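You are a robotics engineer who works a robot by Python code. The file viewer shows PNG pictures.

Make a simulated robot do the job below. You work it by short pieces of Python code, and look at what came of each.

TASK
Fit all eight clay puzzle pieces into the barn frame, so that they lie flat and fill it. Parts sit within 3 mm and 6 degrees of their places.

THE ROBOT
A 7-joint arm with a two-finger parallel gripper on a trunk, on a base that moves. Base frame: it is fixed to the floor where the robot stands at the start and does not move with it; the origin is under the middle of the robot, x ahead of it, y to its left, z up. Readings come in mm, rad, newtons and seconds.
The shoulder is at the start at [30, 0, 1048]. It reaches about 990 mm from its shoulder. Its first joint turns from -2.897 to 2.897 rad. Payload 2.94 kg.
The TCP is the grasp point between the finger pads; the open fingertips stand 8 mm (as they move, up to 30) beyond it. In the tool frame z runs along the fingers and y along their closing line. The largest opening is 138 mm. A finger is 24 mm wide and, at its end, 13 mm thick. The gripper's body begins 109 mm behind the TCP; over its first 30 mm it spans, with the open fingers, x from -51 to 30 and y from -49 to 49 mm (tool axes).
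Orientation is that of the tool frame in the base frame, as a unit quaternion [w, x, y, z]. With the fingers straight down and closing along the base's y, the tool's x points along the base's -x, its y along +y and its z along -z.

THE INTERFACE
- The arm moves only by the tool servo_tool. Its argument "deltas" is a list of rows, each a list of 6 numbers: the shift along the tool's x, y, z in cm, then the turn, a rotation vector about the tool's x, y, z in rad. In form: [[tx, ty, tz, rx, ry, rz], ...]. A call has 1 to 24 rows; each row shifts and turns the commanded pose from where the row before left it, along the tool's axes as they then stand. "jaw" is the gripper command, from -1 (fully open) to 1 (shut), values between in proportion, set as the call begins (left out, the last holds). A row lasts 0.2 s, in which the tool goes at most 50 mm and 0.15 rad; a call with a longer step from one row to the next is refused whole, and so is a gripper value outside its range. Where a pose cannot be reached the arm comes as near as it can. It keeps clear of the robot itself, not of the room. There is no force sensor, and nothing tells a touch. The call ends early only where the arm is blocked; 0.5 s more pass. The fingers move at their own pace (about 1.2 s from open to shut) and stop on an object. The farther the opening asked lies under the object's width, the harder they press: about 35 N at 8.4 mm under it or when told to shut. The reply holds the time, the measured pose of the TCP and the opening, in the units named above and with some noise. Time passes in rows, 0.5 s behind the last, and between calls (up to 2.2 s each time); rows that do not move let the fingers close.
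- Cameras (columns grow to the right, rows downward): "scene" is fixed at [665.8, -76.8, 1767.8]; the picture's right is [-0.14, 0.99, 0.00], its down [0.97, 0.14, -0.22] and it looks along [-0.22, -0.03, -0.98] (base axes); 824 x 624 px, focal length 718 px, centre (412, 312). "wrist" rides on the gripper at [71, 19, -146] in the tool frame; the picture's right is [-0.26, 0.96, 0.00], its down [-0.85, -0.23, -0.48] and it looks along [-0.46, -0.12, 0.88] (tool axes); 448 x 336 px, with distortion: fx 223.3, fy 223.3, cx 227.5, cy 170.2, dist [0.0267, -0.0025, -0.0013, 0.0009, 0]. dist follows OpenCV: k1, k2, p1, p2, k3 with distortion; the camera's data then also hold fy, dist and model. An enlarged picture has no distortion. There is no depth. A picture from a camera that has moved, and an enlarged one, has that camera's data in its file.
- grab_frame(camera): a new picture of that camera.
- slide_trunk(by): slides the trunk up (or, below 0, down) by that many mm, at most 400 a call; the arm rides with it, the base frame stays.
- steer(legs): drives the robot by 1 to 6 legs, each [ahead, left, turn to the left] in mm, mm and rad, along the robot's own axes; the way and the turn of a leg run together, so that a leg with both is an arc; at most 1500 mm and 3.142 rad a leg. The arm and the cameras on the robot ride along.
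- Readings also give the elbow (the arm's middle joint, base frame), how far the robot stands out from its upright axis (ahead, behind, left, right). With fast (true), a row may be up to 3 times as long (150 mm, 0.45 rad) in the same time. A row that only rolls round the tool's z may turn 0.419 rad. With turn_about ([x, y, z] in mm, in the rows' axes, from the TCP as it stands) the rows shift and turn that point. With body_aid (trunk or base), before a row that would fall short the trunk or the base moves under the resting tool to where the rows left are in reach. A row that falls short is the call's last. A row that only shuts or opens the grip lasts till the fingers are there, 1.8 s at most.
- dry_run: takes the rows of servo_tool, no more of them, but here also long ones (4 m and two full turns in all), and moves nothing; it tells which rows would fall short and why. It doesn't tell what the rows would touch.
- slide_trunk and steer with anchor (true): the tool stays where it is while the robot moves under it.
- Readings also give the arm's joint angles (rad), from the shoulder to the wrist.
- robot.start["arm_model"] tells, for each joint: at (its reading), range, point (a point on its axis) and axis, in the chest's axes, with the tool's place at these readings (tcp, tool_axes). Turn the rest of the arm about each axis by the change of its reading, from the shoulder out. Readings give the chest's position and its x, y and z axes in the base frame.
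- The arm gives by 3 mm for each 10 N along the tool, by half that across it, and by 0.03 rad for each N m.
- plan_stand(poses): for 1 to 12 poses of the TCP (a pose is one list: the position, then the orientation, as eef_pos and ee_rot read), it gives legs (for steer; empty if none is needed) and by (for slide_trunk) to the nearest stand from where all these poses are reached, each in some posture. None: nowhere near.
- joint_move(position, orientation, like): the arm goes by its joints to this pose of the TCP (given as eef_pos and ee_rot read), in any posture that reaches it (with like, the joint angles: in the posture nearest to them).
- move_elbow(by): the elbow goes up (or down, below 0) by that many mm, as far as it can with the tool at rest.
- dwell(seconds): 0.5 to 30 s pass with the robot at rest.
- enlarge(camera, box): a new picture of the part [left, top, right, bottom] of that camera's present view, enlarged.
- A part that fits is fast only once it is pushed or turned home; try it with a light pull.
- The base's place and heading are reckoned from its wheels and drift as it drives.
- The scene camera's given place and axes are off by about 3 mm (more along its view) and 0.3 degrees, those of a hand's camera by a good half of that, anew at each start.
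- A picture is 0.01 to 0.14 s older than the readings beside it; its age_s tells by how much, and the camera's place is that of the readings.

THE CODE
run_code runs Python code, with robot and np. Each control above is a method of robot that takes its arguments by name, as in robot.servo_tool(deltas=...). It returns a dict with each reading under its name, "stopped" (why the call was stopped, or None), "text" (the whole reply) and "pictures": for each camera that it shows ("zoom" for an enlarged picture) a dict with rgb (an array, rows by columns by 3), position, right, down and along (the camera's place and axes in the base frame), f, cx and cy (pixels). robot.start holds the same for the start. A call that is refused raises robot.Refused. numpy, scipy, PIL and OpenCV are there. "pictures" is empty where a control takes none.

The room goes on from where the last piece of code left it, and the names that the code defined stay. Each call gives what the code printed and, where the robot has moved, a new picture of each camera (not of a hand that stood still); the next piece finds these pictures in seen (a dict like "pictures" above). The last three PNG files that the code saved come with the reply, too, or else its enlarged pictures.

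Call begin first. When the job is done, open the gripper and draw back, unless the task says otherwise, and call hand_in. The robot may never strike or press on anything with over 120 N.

Request:
begin()

```text
The code runs in /workdir/runs/start0.
time_s: 0.0
eef_pos: [215.6, -265.4, 1006.1]
ee_rot: [0.0, 0.0, 1.0, 0.0]
opening: 137.9
joint angles: [-0.01, -0.166, -0.887, 2.152, -0.145, 1.1, -0.801]
elbow: [-10.1, -28.1, 1410.0]
trunk travel left (down, up): [-268.0, 185.0]
robot x, y, heading: [2.3, 3.8, -0.0]
stands out: [283.0, 283.0, 283.0, 359.0]
chest position: [0.4, -0.5, 1048.6]
chest axes: [[1.0, 0.0, 0.0], [0.0, 1.0, 0.0], [0.0, 0.0, 1.0]]
at 0 s; pictures: scene, wrist
```

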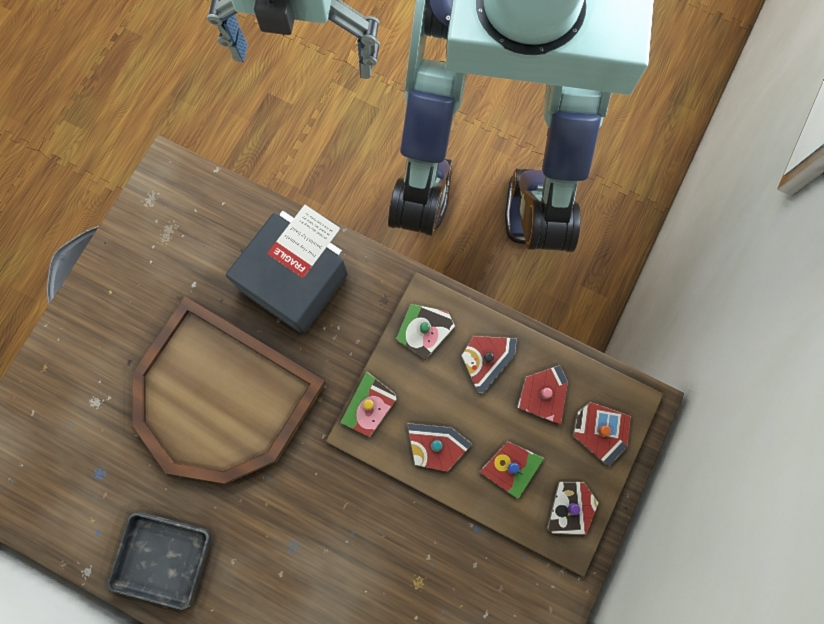

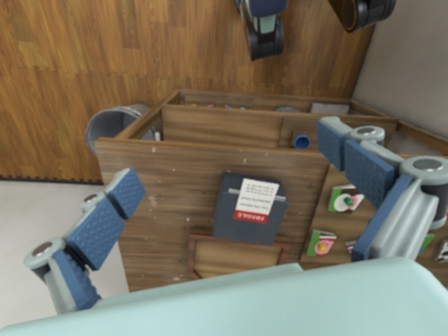

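```python
print(robot.start.keys())
for k,v in robot.start.items():
    if k not in('pictures',): print(k, v)
for c,p in robot.start['pictures'].items():
    print(c,{k:v for k,v in p.items() if k!='rgb'})
r1=robot.enlarge(camera='scene',box=[320,260,680,590])
r2=robot.enlarge(camera='scene',box=[110,270,350,500])
r3=robot.enlarge(camera='scene',box=[210,190,360,340])
print(r1['text'])
print({k:(v if k!='rgb' else v.shape) for k,v in r1['pictures']['zoom'].items()})
```

```text
dict_keys(['stopped', 'text', 'time_s', 'eef_pos', 'ee_rot', 'opening', 'joint angles', 'elbow', 'trunk travel left (down, up)', 'robot x, y, heading', 'stands out', 'chest position', 'chest axes', 'pictures', 'arm_model'])
stopped None
text time_s: 0.0
eef_pos: [215.6, -265.4, 1006.1]
ee_rot: [0.0, 0.0, 1.0, 0.0]
opening: 137.9
joint angles: [-0.01, -0.166, -0.887, 2.152, -0.145, 1.1, -0.801]
elbow: [-10.1, -28.1, 1410.0]
trunk travel left (down, up): [-268.0, 185.0]
robot x, y, heading: [2.3, 3.8, -0.0]
stands out: [283.0, 283.0, 283.0, 359.0]
chest position: [0.4, -0.5, 1048.6]
chest axes: [[1.0, 0.0, 0.0], [0.0, 1.0, 0.0], [0.0, 0.0, 1.0]]
time_s 0.0
eef_pos [215.6, -265.4, 1006.1]
ee_rot [0.0, 0.0, 1.0, 0.0]
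opening 137.9
joint angles [-0.01, -0.166, -0.887, 2.152, -0.145, 1.1, -0.801]
elbow [-10.1, -28.1, 1410.0]
trunk travel left (down, up) [-268.0, 185.0]
robot x, y, heading [2.3, 3.8, -0.0]
stands out [283.0, 283.0, 283.0, 359.0]
chest position [0.4, -0.5, 1048.6]
chest axes [[1.0, 0.0, 0.0], [0.0, 1.0, 0.0], [0.0, 0.0, 1.0]]
arm_model {'at': [-0.01117, -0.16581, -0.88593, 2.15234, -0.14416, 1.09868, -0.80198], 'range': [[-2.86234, 2.86234], [-1.46608, 2.05949], [-2.56563, 2.56563], [0.03491, 2.56563], [-2.86234, 2.86234], [-2.00713, 2.00713], [-3.00197, 3.00197]], 'point': [[30.0, 0.0, -140.0], [30.0, 0.0, 0.0], [12.2, -0.2, 106.5], [-7.8, -26.9, 358.6], [68.7, -113.1, 337.9], [216.1, -265.5, 229.7], [216.1, -265.5, 159.7]], 'axis': [[0.0, 0.0, -1.0], [-0.0112, 0.9999, 0.0], [-0.165, -0.0018, 0.9863], [0.7568, 0.641, 0.1278], [0.6191, -0.6404, -0.4546], [0.7188, 0.6952, -0.0002], [-0.0001, -0.0003, -1.0]], 'slides': [False, False, False, False, False, False, False], 'tcp': [216.1, -265.6, -42.3], 'tool_axes': [[-1.0, 0.0002, 0.0001], [0.0002, 1.0, -0.0003], [-0.0001, -0.0003, -1.0]]}
scene {'position': array([ 665.8,  -76.8, 1767.8]), 'right': array([-0.1439,  0.9896,  0.    ]), 'down': array([ 0.9657,  0.1404, -0.2184]), 'along': array([-0.2162, -0.0314, -0.9759]), 'f': 718.0, 'cx': 412.0, 'cy': 312.0, 'age_s': 0.075}
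wrist {'position': array([ 144.3, -246.2, 1150.2]), 'right': array([ 2.629e-01,  9.648e-01, -8.000e-04]), 'down': array([ 0.8492, -0.2311,  0.4749]), 'along': array([ 0.458 , -0.1255, -0.8801]), 'f': 223.3, 'cx': 227.5, 'cy': 170.2, 'fy': 223.3, 'dist': array([ 0.0267, -0.0025, -0.0013,  0.0009,  0.    ]), 'model': 'radial', 'age_s': 0.049}
1.89 times; it has an f, cx and cy of its own
{'position': array([ 665.8,  -76.8, 1767.8]), 'right': array([-0.1439,  0.9896,  0.    ]), 'down': array([ 0.9657,  0.1404, -0.2184]), 'along': array([-0.2162, -0.0314, -0.9759]), 'f': 1357.6, 'cx': 245.6, 'cy': 98.3, 'age_s': 0.075, 'rgb': (624, 824, 3)}
at 0 s; pictures: 002_zoom.png, 003_zoom.png, 004_zoom.png
```

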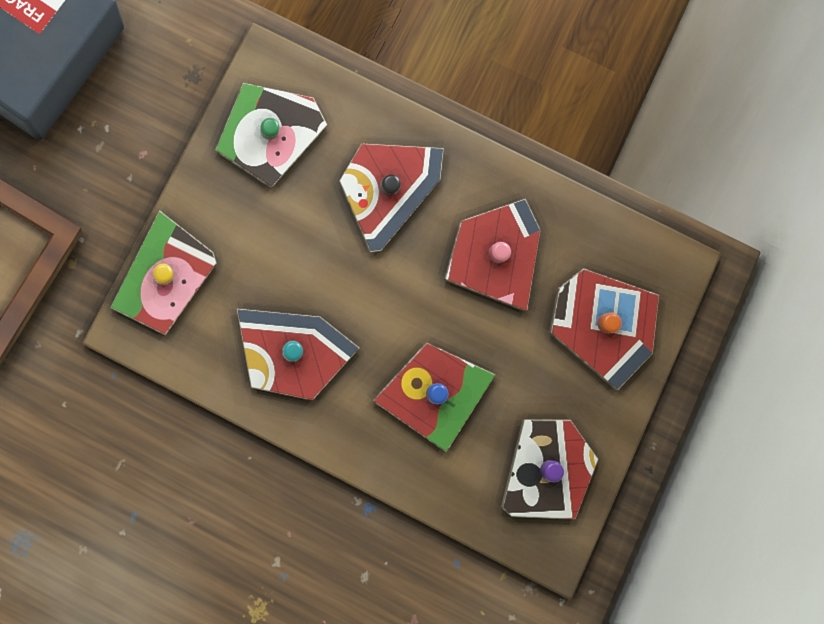

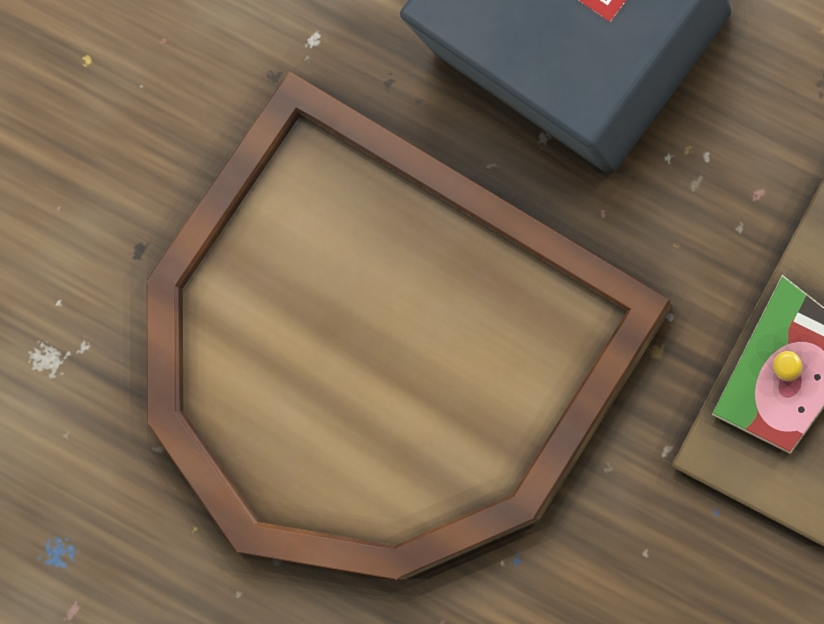

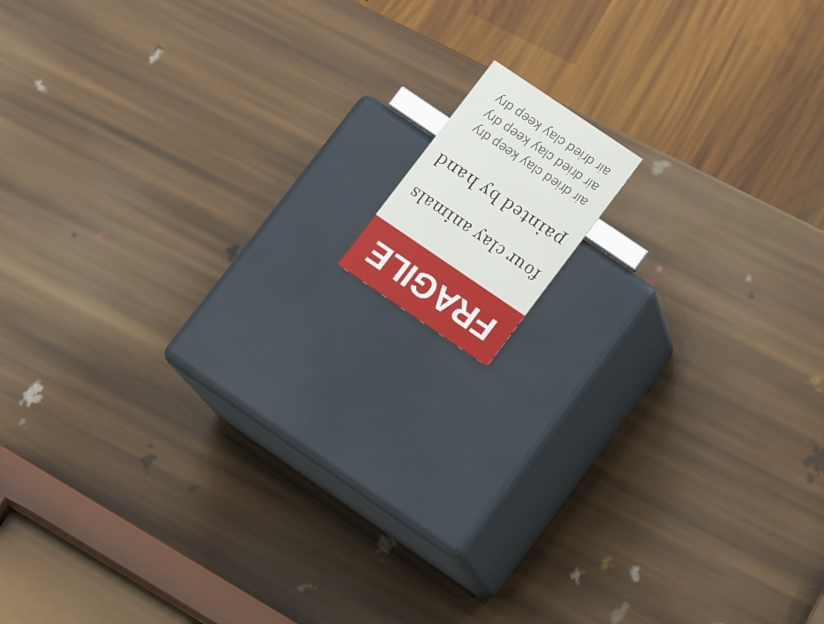

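```python
import cv2
from PIL import Image
from scipy.spatial.transform import Rotation as Rot
np.set_printoptions(precision=2,suppress=True,linewidth=150)
def ray(cam,uv):
    uv=np.atleast_2d(np.array(uv,float))
    if 'dist' in cam and cam['dist'] is not None:
        K=np.array([[cam['f'],0,cam['cx']],[0,cam.get('fy',cam['f']),cam['cy']],[0,0,1]])
        n=cv2.undistortPoints(uv.reshape(-1,1,2),K,np.array(cam['dist'],float)).reshape(-1,2)
    else:
        n=(uv-[cam['cx'],cam['cy']])/cam['f']
    d=n[:,:1]*cam['right']+n[:,1:]*cam['down']+cam['along']
    return d/np.linalg.norm(d,axis=1,keepdims=True)
def onz(cam,uv,z):
    d=ray(cam,uv); p=cam['position']
    return p+d*((z-p[2])/d[:,2:3])
def proj(cam,P):
    P=np.atleast_2d(np.array(P,float))-cam['position']
    x=P@cam['right'];y=P@cam['down'];z=P@cam['along']
    x=x/z;y=y/z
    if 'dist' in cam and cam['dist'] is not None:
        k1,k2,p1,p2,k3=cam['dist'];r2=x*x+y*y
        s=1+k1*r2+k2*r2**2+k3*r2**3
        x,y=x*s+2*p1*x*y+p2*(r2+2*x*x),y*s+p1*(r2+2*y*y)+2*p2*x*y
    return np.stack([cam['f']*x+cam['cx'],cam.get('fy',cam['f'])*y+cam['cy']],1)
def tri(obs):
    A=np.zeros((3,3));b=np.zeros(3)
    for c,uv in obs:
        d=ray(c,uv)[0];M=np.eye(3)-np.outer(d,d);A+=M;b+=M@c['position']
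    P=np.linalg.solve(A,b)
    return P,[proj(c,P)[0]-uv for c,uv in obs]
S0=robot.start['pictures']['scene'];W0=robot.start['pictures']['wrist']
print(tri([(S0,(160,136)),(W0,(96,139))]))
print(tri([(S0,(304,205)),(W0,(243,178))]))
print(tri([(S0,(184,296)),(W0,(189,235))]))
print(tri([(S0,(426,326)),(W0,(348,201))]))
Image.fromarray(W0['rgb']).resize((1344,1008),Image.BICUBIC).save('w0.png')
```

```text
(array([ 223.05, -529.61,  748.58]), [array([2.14, 1.45]), array([-2.19,  0.17])])
(array([ 330.39, -273.29,  833.62]), [array([2.02, 0.09]), array([-1.49,  0.68])])
(array([ 471.47, -427.42,  782.29]), [array([2.29, 0.68]), array([-1.38,  0.52])])
(array([464.88, -85.81, 784.8 ]), [array([ 0.31, -0.12]), array([-0.22,  0.08])])
at 0 s; pictures: w0.png
```

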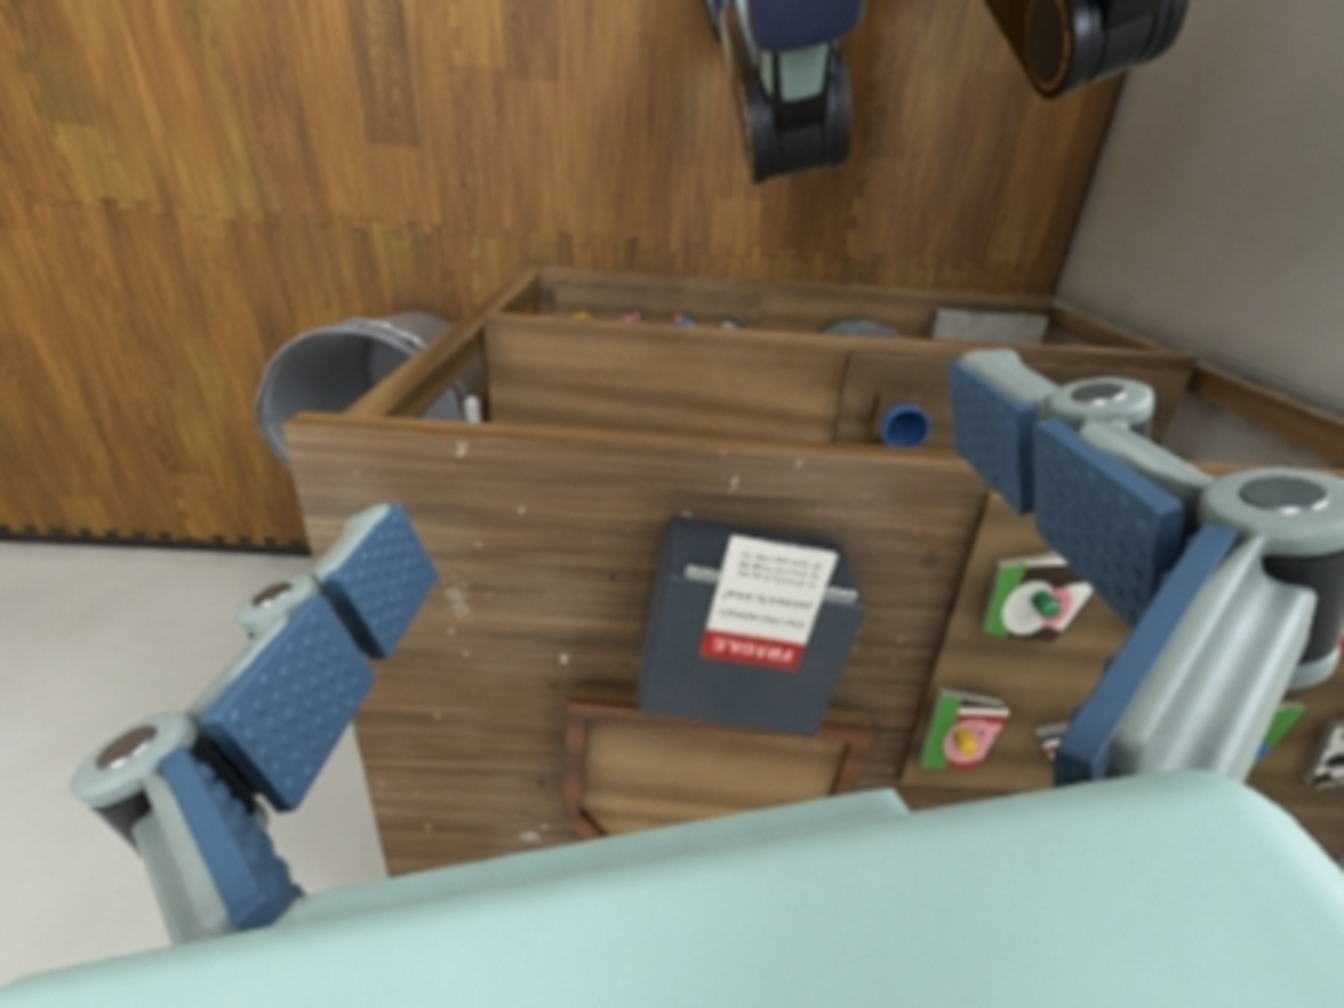

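```python
cent={'green':(426,330),'black':(488,362),'pink':(544,394),'orange':(604,431),'yellow':(369,404),'teal':(438,446),'blue':(513,468),'purple':(573,508)}
Z={}
for k,(u,v) in cent.items():
    Z[k]=robot.enlarge(camera='scene',box=[u-68,v-52,u+69,v+52])['pictures']['zoom']
def mont(ims,nc,fn):
    h=max(i.shape[0] for i in ims);w=max(i.shape[1] for i in ims)
    nr=(len(ims)+nc-1)//nc
    M=np.zeros((nr*h,nc*w,3),np.uint8)
    for j,i in enumerate(ims): M[j//nc*h:j//nc*h+i.shape[0],j%nc*w:j%nc*w+i.shape[1]]=i
    Image.fromarray(M).save(fn)
ks=list(cent)
mont([Z[k]['rgb'][62:562,162:662] for k in ks[:4]],2,'a.png')
mont([Z[k]['rgb'][62:562,162:662] for k in ks[4:]],2,'b.png')
print(Z['green']['f'])
```

```text
4307.8
at 0 s; pictures: a.png, b.png
```

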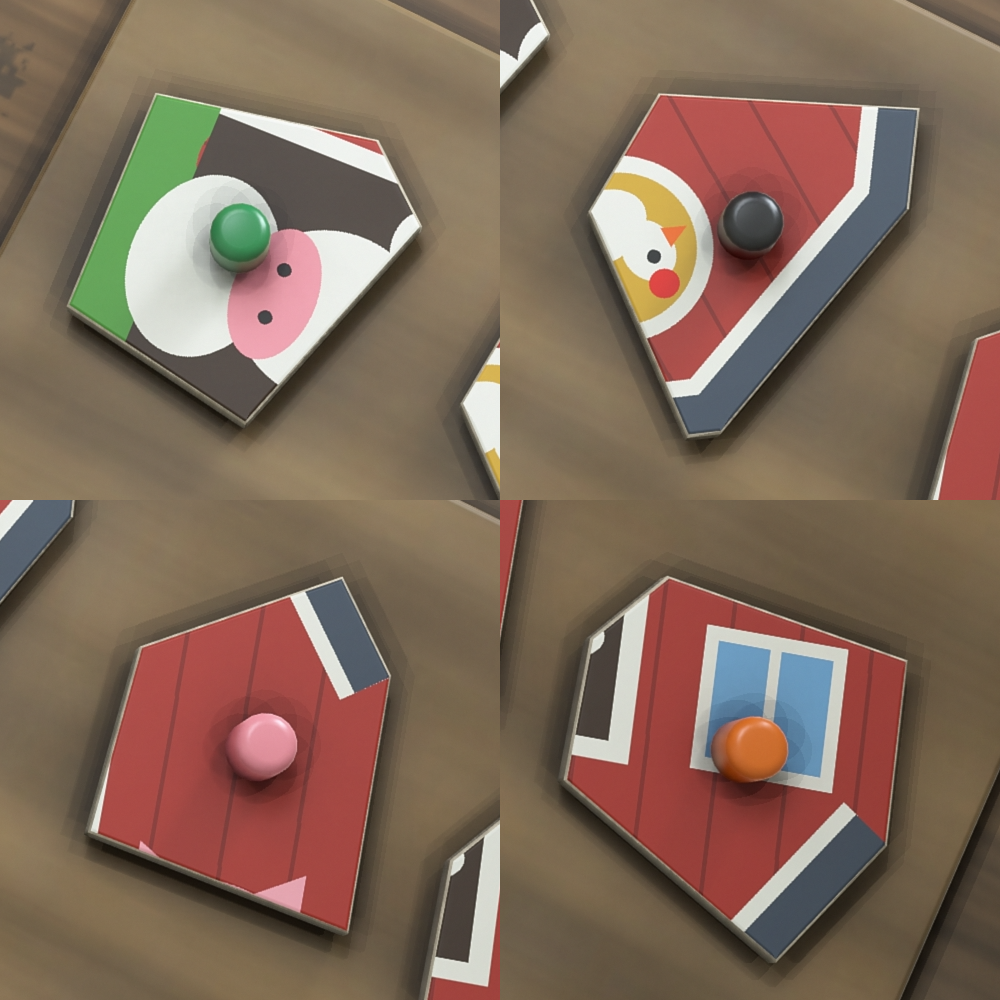

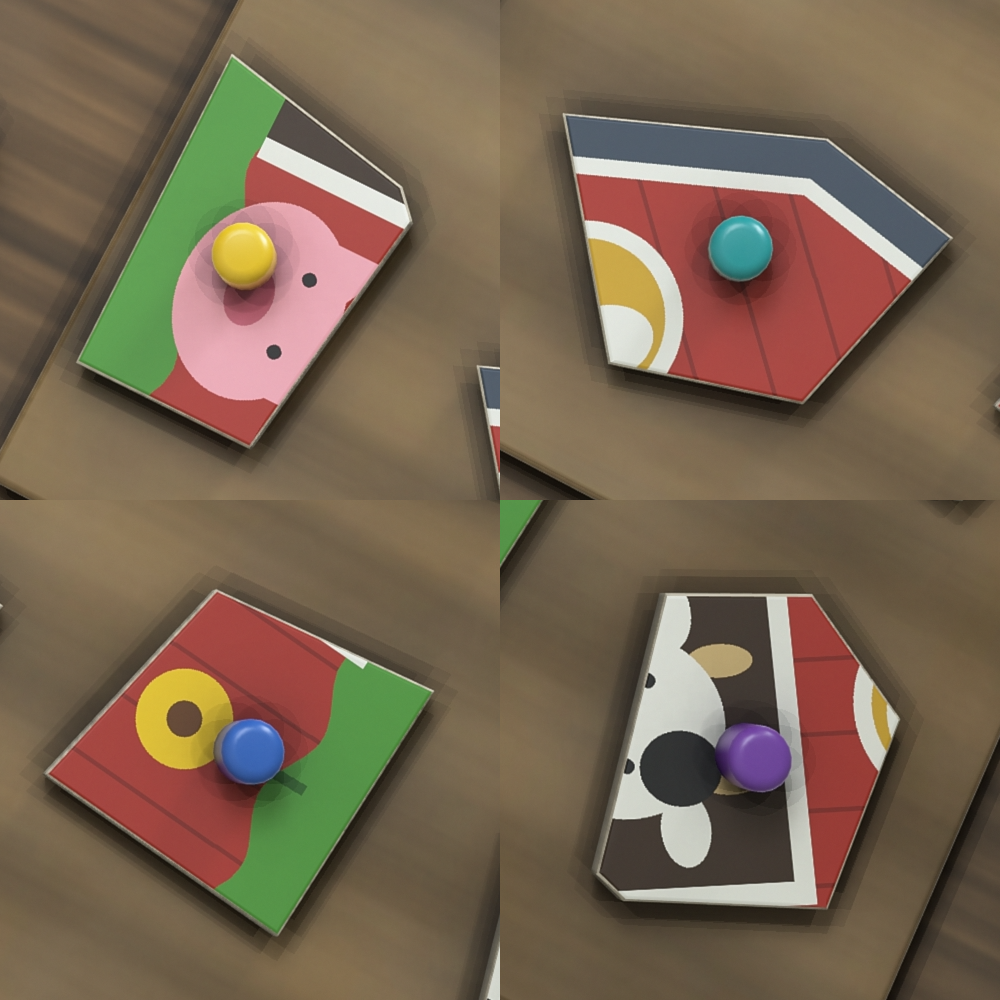

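```python
V={'green':[(156,94),(378,140),(421,227),(245,422),(68,305)],
'black':[(160,94),(419,108),(409,208),(221,432),(189,434),(89,210)],
'pink':[(139,147),(343,77),(390,177),(348,431),(88,330)],
'orange':[(167,76),(407,160),(386,345),(276,461),(64,279),(89,137)],
'yellow':[(232,54),(402,186),(411,221),(251,446),(78,361)],
'teal':[(63,113),(328,139),(452,237),(304,402),(109,362)],
'blue':[(217,90),(434,190),(278,436),(46,274)],
'purple':[(164,94),(312,94),(400,219),(327,408),(125,399),(98,372)]}
KN={'green':(240,232),'black':(252,221),'pink':(265,245),'orange':(257,248),'yellow':(244,254),'teal':(241,247),'blue':(253,251),'purple':(260,258)}
def area(P): 
    x,y=P[:,0],P[:,1];return 0.5*np.sum(x*np.roll(y,-1)-y*np.roll(x,-1))
def cen(P):
    x,y=P[:,0],P[:,1];c=x*np.roll(y,-1)-y*np.roll(x,-1)
    return np.array([np.sum((x+np.roll(x,-1))*c),np.sum((y+np.roll(y,-1))*c)])/(6*area(P))
PW={}
for k in V:
    PW[k]=onz(Z[k],np.array(V[k])+[162,62],765)[:,:2]
    e=np.roll(PW[k],-1,0)-PW[k]
    print(k,cen(PW[k]),onz(Z[k],np.array(KN[k])+[162,62],785)[0],area(PW[k]),np.linalg.norm(e,axis=1))
ZF=r2['pictures']['zoom']
FW=onz(ZF,[(298,108),(629,309),(514,495),(394,546),(257,521),(176,410),(177,287)],765)[:,:2]
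print(FW,area(FW),sum(area(PW[k]) for k in V),np.linalg.norm(np.roll(FW,-1,0)-FW,axis=1))
print(onz(S0,[(160,136),(686,394),(590,620)],750))
print(onz(S0,[(226,274),(303,331),(347,262),(272,213)],840))
```

```text
green [465.51 -87.52] [466.73 -87.6  785.  ] -4018.9179263140013 [54.15 23.41 62.86 50.24 55.33]
black [494.85   6.8 ] [496.13   5.96 785.  ] -3955.5366597693273 [61.31 24.13 69.57  7.47 57.29 32.68]
pink [532.83  91.84] [534.1   90.72 785.  ] -3822.548944830445 [51.17 25.54 60.02 63.55 44.61]
orange [572.42 175.76] [573.15 174.48 785.  ] -4507.356470797808 [57.74 42.72 37.27 61.71 33.24 23.48]
yellow [ 583.93 -149.13] [ 584.72 -148.48  785.  ] -3689.906724678134 [50.52  8.4  63.15 44.55 79.15]
teal [625.31 -48.44] [625.53 -48.6  785.  ] -3919.4879243289633 [61.31 35.85 50.39 45.19 57.14]
blue [640.19  58.21] [640.26  57.39 785.  ] -3522.5935835614528 [53.77 65.94 62.68 57.45]
purple [681.48 144.69] [681.47 143.39 785.  ] -3498.571471488911 [33.53 32.98 44.82 45.02  8.18 62.93]
[[ 486.65 -427.03]
 [ 566.27 -235.56]
 [ 667.45 -276.62]
 [ 700.88 -331.59]
 [ 698.74 -402.38]
 [ 650.41 -455.24]
 [ 588.68 -468.91]] -33284.24871587353 -30934.91970576904 [207.37 109.2   64.33  70.82  71.63  63.22 110.29]
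[[ 221.75 -532.69  750.  ]
 [ 502.25  291.62  750.  ]
 [ 820.32  184.09  750.  ]]
[[ 444.48 -360.8   840.  ]
 [ 506.26 -244.95  840.  ]
 [ 404.64 -203.09  840.  ]
 [ 350.62 -315.88  840.  ]]
at 0 s; pictures: none, as the robot has not moved
```

```python
from scipy.optimize import least_squares
def R2(a): return np.array([[np.cos(a),-np.sin(a)],[np.sin(a),np.cos(a)]])
pairs=[('blue',0,'green',0),('blue',3,'orange',0),('green',1,'orange',5),('green',2,'purple',5),('green',3,'yellow',0),('yellow',1,'purple',4),('yellow',2,'pink',3),('orange',3,'black',0),('orange',4,'purple',0),('pink',0,'teal',2),('pink',4,'purple',3),('purple',1,'black',5),('purple',2,'teal',3),('black',4,'teal',4)]
# frame edges: 0 bottom,1 left wall,2 left lower roof,3 left upper,4 right upper,5 right lower,6 right wall
walls=[('blue',1,0),('green',4,0),('yellow',4,0),('blue',2,1),('orange',1,1),('orange',2,2),('black',1,2),('black',2,3),('black',3,4),('teal',0,4),('teal',1,5),('pink',1,5),('pink',2,6),('yellow',3,6)]
def edge(P,i): return P[i],P[(i+1)%len(P)]
def outn(P,i):
    a,b=edge(P,i);t=(b-a)/np.linalg.norm(b-a);n=np.array([t[1],-t[0]])
    return n*np.sign(area(P))
def assemble(PL,F,verbose=True):
    ks=list(PL)
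    x0=[]
    for k in ks:
        w=[w for w in walls if w[0]==k]
        if w:
            _,i,j=max(w,key=lambda w:np.linalg.norm(np.subtract(*edge(PL[k],w[1]))))
            n=outn(PL[k],i);m=outn(F,j)
        else:
            n=outn(PL[k],5);m=outn(F,0)
        x0+=[*cen(F),np.arctan2(m[1],m[0])-np.arctan2(n[1],n[0])]
    def place(x): return {k:PL[k]@R2(x[3*i+2]).T+x[3*i:3*i+2] for i,k in enumerate(ks)}
    def res(x):
        Q=place(x);g,gw=x[-2:];r=[]
        for a,i,b,j in pairs:
            a0,a1=edge(Q[a],i);b0,b1=edge(Q[b],j);n=(outn(Q[a],i)-outn(Q[b],j))/2
            r+=[(b1-a0)@n-g,(b0-a1)@n-g, 0.1*((a0+a1-b0-b1)/2)@np.array([-n[1],n[0]])]
        for a,i,j in walls:
            n=outn(F,j)
            for p in edge(Q[a],i): r.append((F[j]-p)@n-gw)
        return np.array(r)
    s=least_squares(res,x0+[1,1])
    if verbose: print('gaps',s.x[-2:],'rms',np.sqrt(np.mean(s.fun**2)),'max',np.abs(s.fun).max())
    return {k:s.x[3*i:3*i+3] for i,k in enumerate(ks)},place(s.x)
C0={k:cen(PW[k]) for k in PW}
PL={k:PW[k]-C0[k] for k in PW}
T,Q=assemble(PL,FW)
wrap=lambda a:(a+np.pi)%(2*np.pi)-np.pi
for k in T: print(k,T[k][:2],np.degrees(wrap(T[k][2])))
def quat(yaw):
    R=Rot.from_euler('z',yaw)*Rot.from_quat([0,1,0,0]);q=R.as_quat();return [q[3],q[0],q[1],q[2]]
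poses=[[*C0[k],780,*quat(0)] for k in ['purple','orange','blue','green']]+[[*T[k][:2],780,*quat(0)] for k in ['black','teal','pink','yellow']]+[[*T[k][:2],900,*quat(0)] for k in ['black','teal']]
print(robot.plan_stand(poses=[[float(a) for a in p] for p in poses]))
im=ZF['rgb'].copy()
for k in Q:
    cv2.polylines(im,[np.int32(proj(ZF,np.c_[Q[k],np.full(len(Q[k]),765)])*16)],True,(255,255,0),1,cv2.LINE_AA,4)
Image.fromarray(im).save('a.png')
```

```text
gaps [0.6  2.86] rms 0.22535554810407518 max 0.6581104614810851
green [ 561.77 -337.26] -98.55652154289024
black [ 671.66 -360.32] -59.09633868825561
pink [ 577.07 -431.09] 161.30862902192231
orange [ 637.88 -306.19] -20.692176780858148
yellow [ 527.79 -399.67] -94.84687059056355
teal [ 641.67 -420.33] 133.67900102857465
blue [ 582.42 -277.34] 94.00108507804745
purple [ 605.02 -372.64] -123.91130506511844
{'stopped': None, 'text': 'legs: None\nby: None', 'legs': None, 'by': None, 'pictures': {}}
at 0 s; pictures: scene, wrist, a.png
```

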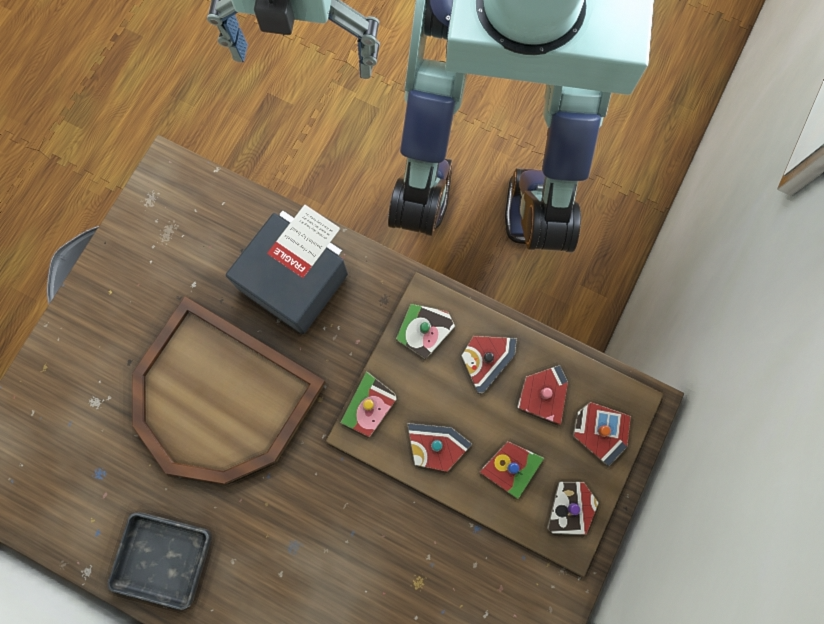

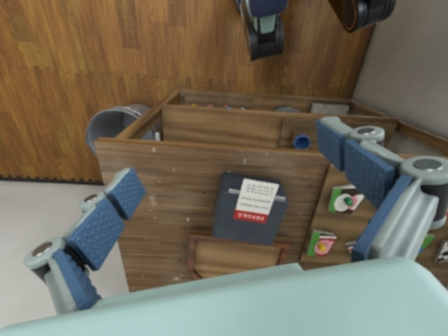

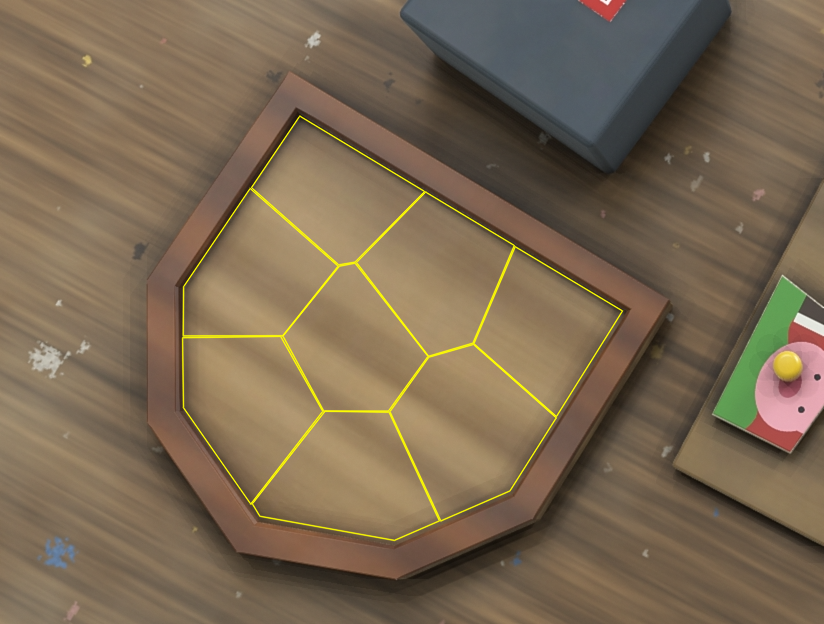

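```python
AM=robot.start['arm_model']
def fk(q):
    R=np.eye(3);t=np.zeros(3);pts=[]
    for i in range(7):
        a=np.array(AM['axis'][i]);a=a/np.linalg.norm(a);p=np.array(AM['point'][i])
        pts.append(R@p+t)
        Ri=Rot.from_rotvec(a*(q[i]-AM['at'][i])).as_matrix()
        t=R@(p-Ri@p)+t;R=R@Ri
    return R@np.array(AM['tcp'])+t,R@np.array(AM['tool_axes']).T,pts
for e in [0.035,0.2,0.4,0.6,0.8]:
    q=np.array(AM['at']);q[3]=e;p=fk(q)[2];print(e,np.linalg.norm(p[5]-p[1]))
def ps(L): 
    r=robot.plan_stand(poses=[[float(a) for a in p] for p in L]);return r['legs'],r['by']
print(ps(poses[:4]));print(ps(poses[4:8]));print(ps(poses[4:]));print(ps(poses[:8]))
for p in poses: print(np.array(p[:3]),ps([p]))
```

```text
0.035 711.0636018704515
0.2 713.2598303322679
0.4 709.41947563777
0.6 698.492238562295
0.8 680.587367776377
([[75.0, 75.0, 0.0]], 0.0)
([[0.0, -225.0, 0.0]], 0.0)
([[0.0, -225.0, 0.0]], 0.0)
([[75.0, 0.0, 0.0], [0.0, 0.0, -0.524]], 0.0)
[681.48 144.69 780.  ] ([[75.0, 75.0, 0.0]], 0.0)
[572.42 175.76 780.  ] ([], 0.0)
[640.19  58.21 780.  ] ([[75.0, 0.0, 0.0]], 0.0)
[465.51 -87.52 780.  ] ([], 0.0)
[ 671.66 -360.32  780.  ] ([[75.0, 0.0, 0.0]], 0.0)
[ 641.67 -420.33  780.  ] ([[0.0, -225.0, 0.0]], 0.0)
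[ 577.07 -431.09  780.  ] ([[0.0, -225.0, 0.0]], 0.0)
[ 527.79 -399.67  780.  ] ([[0.0, -150.0, 0.0]], 0.0)
[ 671.66 -360.32  900.  ] ([[75.0, 0.0, 0.0]], 100.0)
[ 641.67 -420.33  900.  ] ([[0.0, -225.0, 0.0]], 100.0)
at 0 s; pictures: scene, wrist
```

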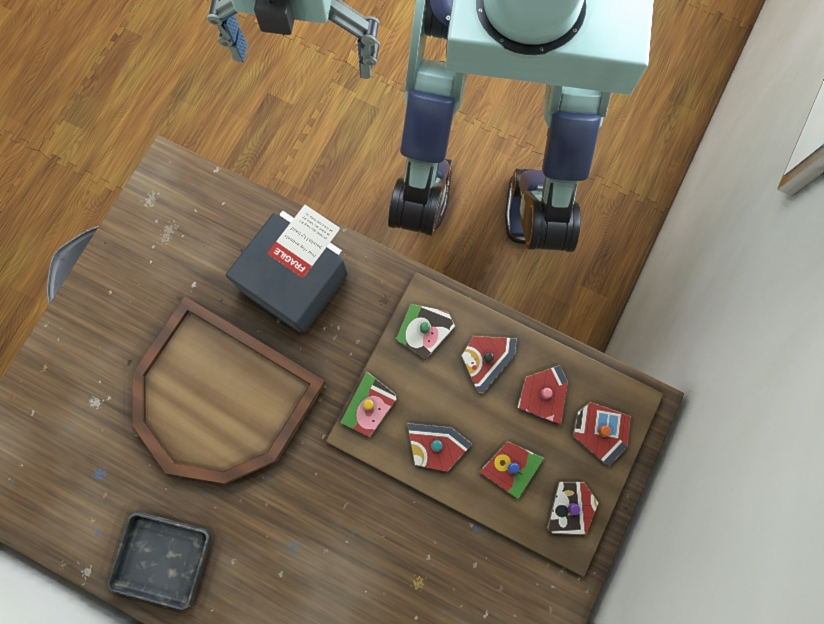

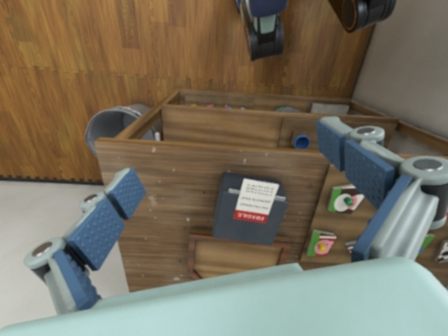

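```python
last=robot.start
def Rq(q): return Rot.from_quat([q[1],q[2],q[3],q[0]])
def Ry(yaw): return Rot.from_euler('z',yaw)*Rot.from_quat([0,1,0,0])
def yaw_of(R):
    m=R.as_matrix();return np.arctan2(-m[0,1],m[1,1])
def row(p0,R0,p1,R1):
    return [*(R0.inv().apply(np.array(p1)-p0)/10),*(R0.inv()*R1).as_rotvec()]
def fl(rows): return [[float(a) for a in r] for r in rows]
p0=np.array(last['eef_pos']);R0=Rq(last['ee_rot'])
for tgt in [(640,58,790),(681,145,790),(582,-277,790),(605,-372,790),(671,-360,790)]:
    hi=np.array([*tgt[:2],900]);
    r=robot.dry_run(deltas=fl([row(p0,R0,hi,R0),row(hi,R0,tgt,R0)]))
    print(tgt,r['text'])
```

```text
(640, 58, 790) every row is in reach
(681, 145, 790) every row is in reach
(582, -277, 790) every row is in reach
(605, -372, 790) every row is in reach
(671, -360, 790) would fall short: row 1, 2 (row 1: the arm is stretched; short by 37.0 mm and 0.0 rad; no clear posture reaches the last pose from here; it does with the base 100.0 mm ahead and 0.0 to the left; it does with the tool turned by [0.0, -0.524, 0.0] rad about the base axes; with body_aid the robot looks for a place from which the rows are in reach)
at 0 s; pictures: scene, wrist
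```

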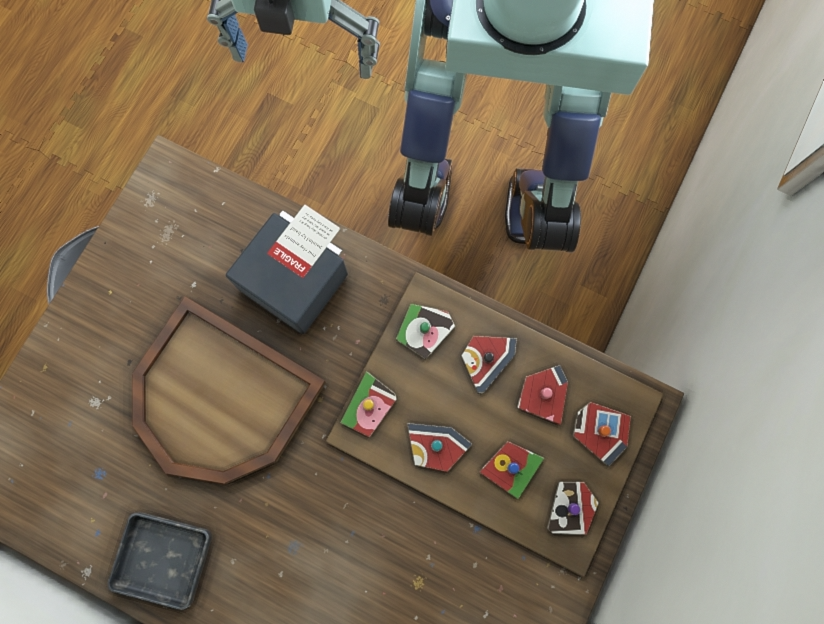

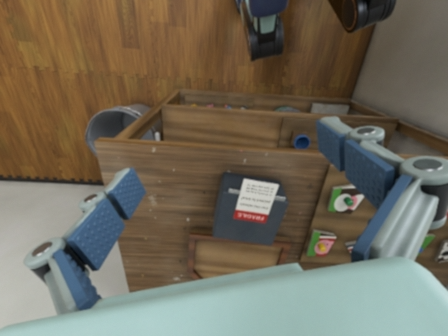

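```python
last=robot.steer(legs=[[0,0,-0.328],[55,-55,0]])
print(last['text'])
```

```text
time_s: 2.4
eef_pos: [151.7, -391.0, 1005.1]
ee_rot: [0.0, 0.165, 0.986, 0.001]
opening: 137.9
joint angles: [-0.012, -0.166, -0.887, 2.152, -0.145, 1.1, -0.803]
elbow: [18.4, -88.4, 1409.3]
trunk travel left (down, up): [-268.0, 185.0]
robot x, y, heading: [35.6, -67.9, -0.335]
stands out: [283.0, 283.0, 283.0, 359.0]
chest position: [33.4, -70.3, 1047.6]
chest axes: [[0.9449, -0.3273, 0.0001], [0.3273, 0.9449, 0.0001], [-0.0001, 0.0, 1.0]]
at 2 s; pictures: scene, wrist
```

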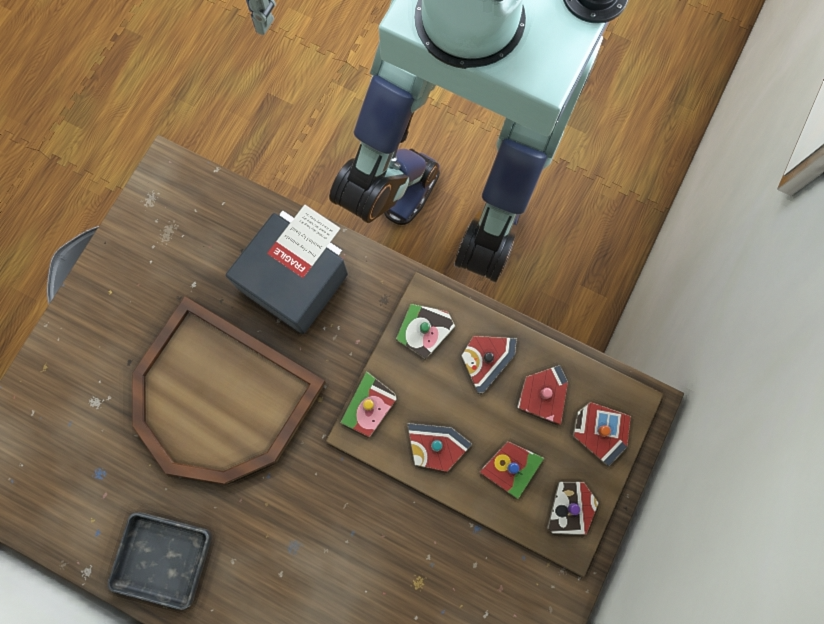

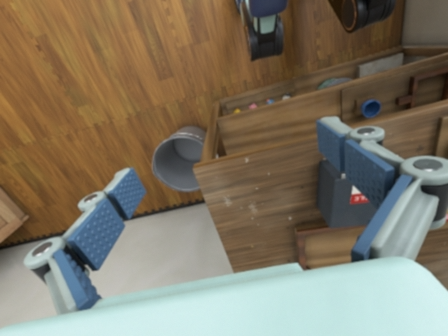

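```python
from scipy.spatial.transform import Slerp
LOG=[]
def cur(): return np.array(last['eef_pos']),Rq(last['ee_rot'])
def servo(rows,**kw):
    global last
    r=robot.servo_tool(deltas=fl(rows),**kw);last=r;LOG.append({k:v for k,v in r.items() if k!='pictures'})
    if r['stopped']: print('STOPPED',r['stopped'],r['text'])
    return r
def path_rows(p0,R0,p1,R1,step=35,rstep=0.13,dyaw=None):
    p1=np.array(p1,float)
    if dyaw is None:
        rv=(R1*R0.inv()).as_rotvec();rv2=np.zeros(3)
    else:
        rv=np.array([0,0,dyaw]);rv2=(R1*(Rot.from_rotvec(rv)*R0).inv()).as_rotvec()
    n=int(max(1,np.ceil(np.linalg.norm(p1-p0)/step),np.ceil((np.linalg.norm(rv)+np.linalg.norm(rv2))/rstep)))
    rows=[];pp,RR=p0,R0
    for i in range(1,n+1):
        s=i/n;p=p0+(p1-p0)*s;R=Rot.from_rotvec(rv2*s)*Rot.from_rotvec(rv*s)*R0
        rows.append(row(pp,RR,p,R));pp,RR=p,R
    return rows
def go(p,yaw=None,R=None,step=35,rstep=0.13,dyaw=None,jaw=None,quiet=False):
    p0,R0=cur()
    R1=R if R is not None else Ry(yaw)
    rows=path_rows(p0,R0,p,R1,step,rstep,dyaw)
    kw={} if jaw is None else {'jaw':float(jaw)}
    for i in range(0,len(rows),24):
        r=servo(rows[i:i+24],**kw)
        if r['stopped']: break
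    p1,Rm=cur()
    if not quiet: print('at',p1,'err',p1-p,'rot err deg',np.degrees((Rm*R1.inv()).as_rotvec()),'open',last['opening'],'q',last['joint angles'])
    return r
H=-0.335
r=go([400,-330,1005],H)
r=go([600,-350,930],H)
print(r['text'])
```

```text
at [ 401.9 -327.2 1007.2] err [1.9 2.8 2.2] rot err deg [-0.07  0.25 -0.03] open 137.9 q [-0.225, 0.185, -0.586, 1.859, 0.11, 1.134, -0.4]
at [ 597.8 -352.2  928. ] err [-2.2 -2.2 -2. ] rot err deg [ 0.04  0.23 -0.03] open 137.9 q [-0.129, 0.766, -0.473, 1.22, 0.339, 1.236, -0.339]
time_s: 6.2
eef_pos: [597.8, -352.2, 928.0]
ee_rot: [-0.002, 0.167, 0.986, 0.0]
opening: 137.9
joint angles: [-0.129, 0.766, -0.473, 1.22, 0.339, 1.236, -0.339]
elbow: [325.5, -150.1, 1284.5]
joints allow a turn about the tool's z of: [3.665, -2.967]
trunk travel left (down, up): [-268.0, 185.0]
robot x, y, heading: [35.7, -68.2, -0.335]
stands out: [677.0, 283.0, 283.0, 283.0]
chest position: [33.4, -70.5, 1047.4]
chest axes: [[0.9449, -0.3273, 0.0003], [0.3273, 0.9449, 0.0001], [-0.0003, 0.0, 1.0]]
at 6 s; pictures: scene, wrist
```

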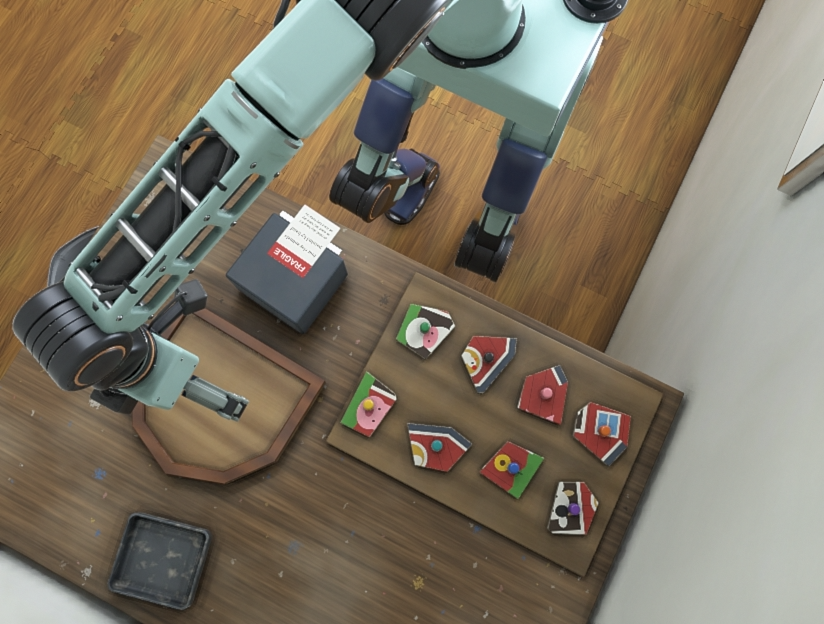

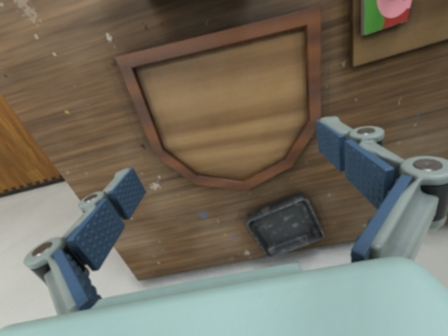

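```python
for i in range(4):
    r=servo([[0]*6]);print(r['time_s'],r['eef_pos'],r['ee_rot'],r['pictures']['wrist']['position'],r['pictures']['wrist']['along']*100)
for i in range(4):
    r=robot.grab_frame(camera='wrist');print(r.keys(),r['pictures']['wrist']['position'],r['pictures']['wrist']['along']*100)
r=robot.enlarge(camera='wrist',box=[90,0,350,200]);print(r['text'],{k:(v if k!='rgb' else v.shape) for k,v in r['pictures']['zoom'].items()})
r=robot.enlarge(camera='wrist',box=[270,0,345,56]);print(r['text'],{k:(v if k!='rgb' else v.shape) for k,v in r['pictures']['zoom'].items()})
```

```text
Traceback (most recent call last):
  File "code10", line 3, in <module>
    r=servo([[0]*6]);print(r['time_s'],r['eef_pos'],r['ee_rot'],r['pictures']['wrist']['position'],r['pictures']['wrist']['along']*100)
                                                                ~~~~~~~~~~~~~^^^^^^^^^
KeyError: 'wrist'
at 7 s; pictures: scene, wrist
```

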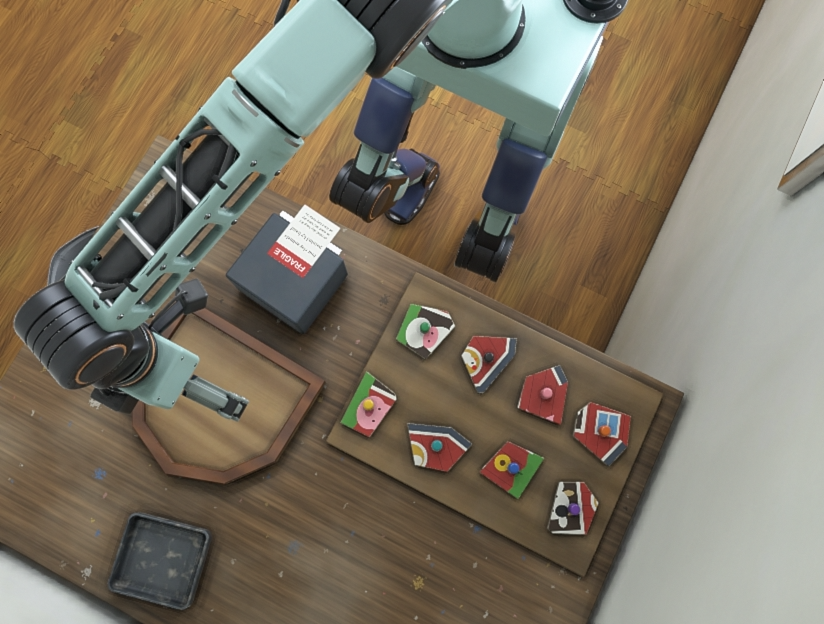

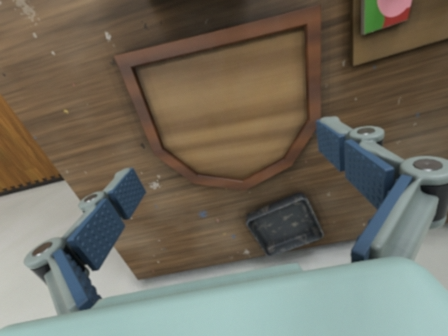

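```python
print(last['text'])
for i in range(4):
    r=servo([[0]*6]);print(r['time_s'],r['eef_pos'],r['ee_rot'],r['joint angles'])
for i in range(4):
    r=robot.grab_frame(camera='wrist');print(list(r.keys()),r['pictures']['wrist']['position'],r['pictures']['wrist']['along']*100)
r=robot.enlarge(camera='wrist',box=[90,0,350,200]);print(r['text'],{k:(v if k!='rgb' else v.shape) for k,v in r['pictures']['zoom'].items()})
r=robot.enlarge(camera='wrist',box=[270,0,345,56]);print(r['text'],{k:(v if k!='rgb' else v.shape) for k,v in r['pictures']['zoom'].items()})
```

```text
time_s: 6.5
eef_pos: [598.1, -352.3, 927.7]
ee_rot: [0.0, 0.166, 0.986, 0.0]
opening: 137.9
joint angles: [-0.131, 0.764, -0.471, 1.227, 0.34, 1.229, -0.34]
elbow: [325.3, -149.3, 1287.0]
joints allow a turn about the tool's z of: [3.665, -2.967]
trunk travel left (down, up): [-268.0, 185.0]
robot x, y, heading: [35.7, -68.2, -0.335]
stands out: [676.0, 283.0, 283.0, 283.0]
chest position: [33.6, -70.5, 1047.4]
chest axes: [[0.9449, -0.3273, 0.0], [0.3273, 0.9449, 0.0], [0.0, 0.0, 1.0]]
6.8 [598.1, -352.3, 927.7] [0.0, 0.166, 0.986, 0.0] [-0.131, 0.763, -0.473, 1.227, 0.34, 1.227, -0.342]
7.1 [598.0, -352.3, 927.7] [0.0, 0.166, 0.986, 0.0] [-0.131, 0.763, -0.473, 1.229, 0.34, 1.227, -0.342]
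7.4 [597.9, -352.3, 927.7] [0.0, 0.166, 0.986, 0.0] [-0.131, 0.763, -0.473, 1.229, 0.34, 1.227, -0.342]
7.7 [597.9, -352.3, 927.7] [0.0, 0.166, 0.986, 0.0] [-0.131, 0.763, -0.473, 1.229, 0.34, 1.227, -0.342]
['stopped', 'text', 'taken', 'pictures'] [ 536.6 -311.8 1072. ] [ 39.28 -26.75 -87.99]
['stopped', 'text', 'taken', 'pictures'] [ 536.6 -311.8 1072. ] [ 39.28 -26.75 -87.99]
['stopped', 'text', 'taken', 'pictures'] [ 536.6 -311.8 1072. ] [ 39.28 -26.75 -87.99]
['stopped', 'text', 'taken', 'pictures'] [ 536.6 -311.8 1072. ] [ 39.28 -26.75 -87.99]
1.69 times; it has an f, cx and cy of its own {'position': array([ 536.6, -311.8, 1072. ]), 'right': array([ 0.56,  0.83, -0.  ]), 'down': array([ 0.73, -0.5 ,  0.48]), 'along': array([ 0.39, -0.27, -0.88]), 'f': 377.0, 'cx': 236.5, 'cy': 282.5, 'age_s': 0.027, 'rgb': (333, 448, 3)}
6.06 times; it has an f, cx and cy of its own {'position': array([ 536.6, -311.8, 1072. ]), 'right': array([ 0.56,  0.83, -0.  ]), 'down': array([ 0.73, -0.5 ,  0.48]), 'along': array([ 0.39, -0.27, -0.88]), 'f': 1353.8, 'cx': -252.8, 'cy': 1013.5, 'age_s': 0.027, 'rgb': (333, 448, 3)}
at 8 s; pictures: scene, wrist, 051_zoom.png, 052_zoom.png
```

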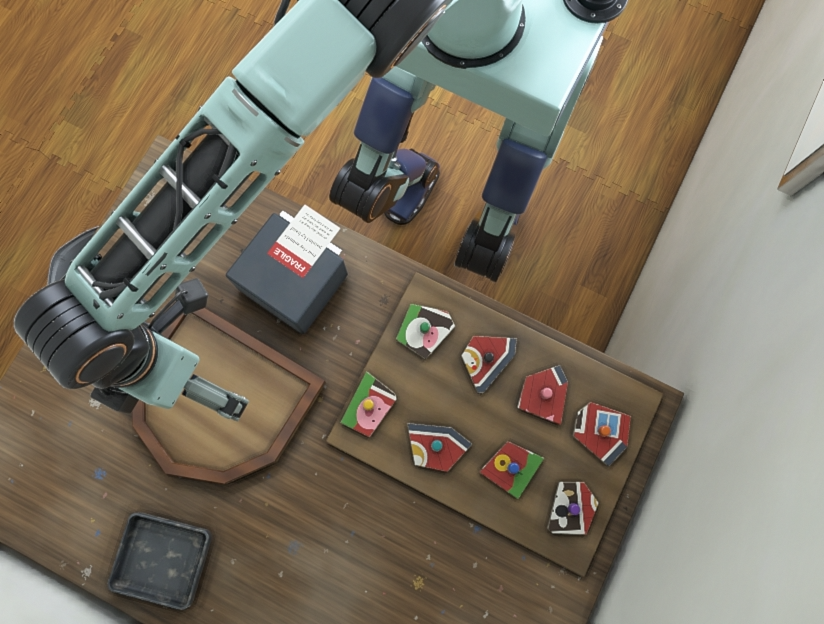

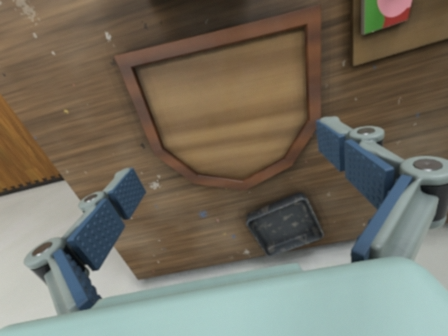

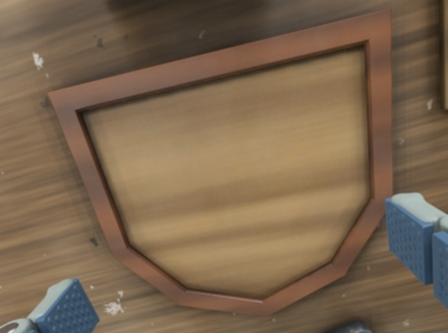

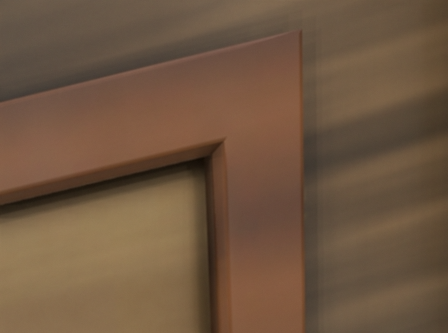

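```python
import time, pickle
def mosaic(camera,box,zoom=6.0):
    W,Hh,f0,cx0,cy0=(824,624,718.,412.,312.) if camera=='scene' else (448,336,223.3,227.5,170.2)
    tw,th=W/zoom,Hh/zoom
    l,t,r_,b=box
    nx=int(max(1,np.ceil((r_-l-tw)/(tw*0.9)+1)));ny=int(max(1,np.ceil((b-t-th)/(th*0.9)+1)))
    xs=np.linspace(l,r_-tw,nx) if nx>1 else [min(max(0,(l+r_-tw)/2),W-tw)]
    ys=np.linspace(t,b-th,ny) if ny>1 else [min(max(0,(t+b-th)/2),Hh-th)]
    F=f0*zoom;cx=(cx0-l)*zoom;cy=(cy0-t)*zoom;ow,oh=int((r_-l)*zoom),int((b-t)*zoom)
    acc=np.zeros((oh,ow,3),np.float32);ws=np.zeros((oh,ow),np.float32)
    for y in ys:
        for x in xs:
            z=robot.enlarge(camera=camera,box=[int(round(x)),int(round(y)),int(round(x))+int(round(tw)),int(round(y))+int(round(th))])['pictures']['zoom']
            s=F/z['f'];h,w=z['rgb'].shape[:2]
            M=np.array([[s,0,cx-s*z['cx']],[0,s,cy-s*z['cy']]])
            wy=np.minimum(np.arange(h)+1,h-np.arange(h));wx=np.minimum(np.arange(w)+1,w-np.arange(w))
            wt=np.clip(np.minimum.outer(wy,wx)-1.5,0,30).astype(np.float32)
            wt=cv2.warpAffine(wt,M,(ow,oh));im=cv2.warpAffine(z['rgb'].astype(np.float32),M,(ow,oh),flags=cv2.INTER_CUBIC,borderMode=cv2.BORDER_REPLICATE)
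            acc+=im*wt[...,None];ws+=wt
    out={k:z[k] for k in('position','right','down','along')}
    out.update(f=F,cx=cx,cy=cy,rgb=np.clip(acc/np.maximum(ws,1e-6)[...,None],0,255).astype(np.uint8),valid=ws>0,kind=camera,tcp=np.array(last['eef_pos']),rot=last['ee_rot'],q=last['joint angles'],opening=last['opening'])
    return out
t0=time.time()
SP=mosaic('scene',[320,260,690,585]);print(time.time()-t0)
WV=[mosaic('wrist',[0,0,448,260],4)];print(time.time()-t0)
Image.fromarray(SP['rgb']).resize((1110,975)).save('a.png');Image.fromarray(WV[0]['rgb']).save('b.png')
print(servo([[0]*6])['time_s'])
```

```text
26.422520875930786
48.27222275733948
8.0
at 8 s; pictures: scene, wrist, a.png, b.png
```

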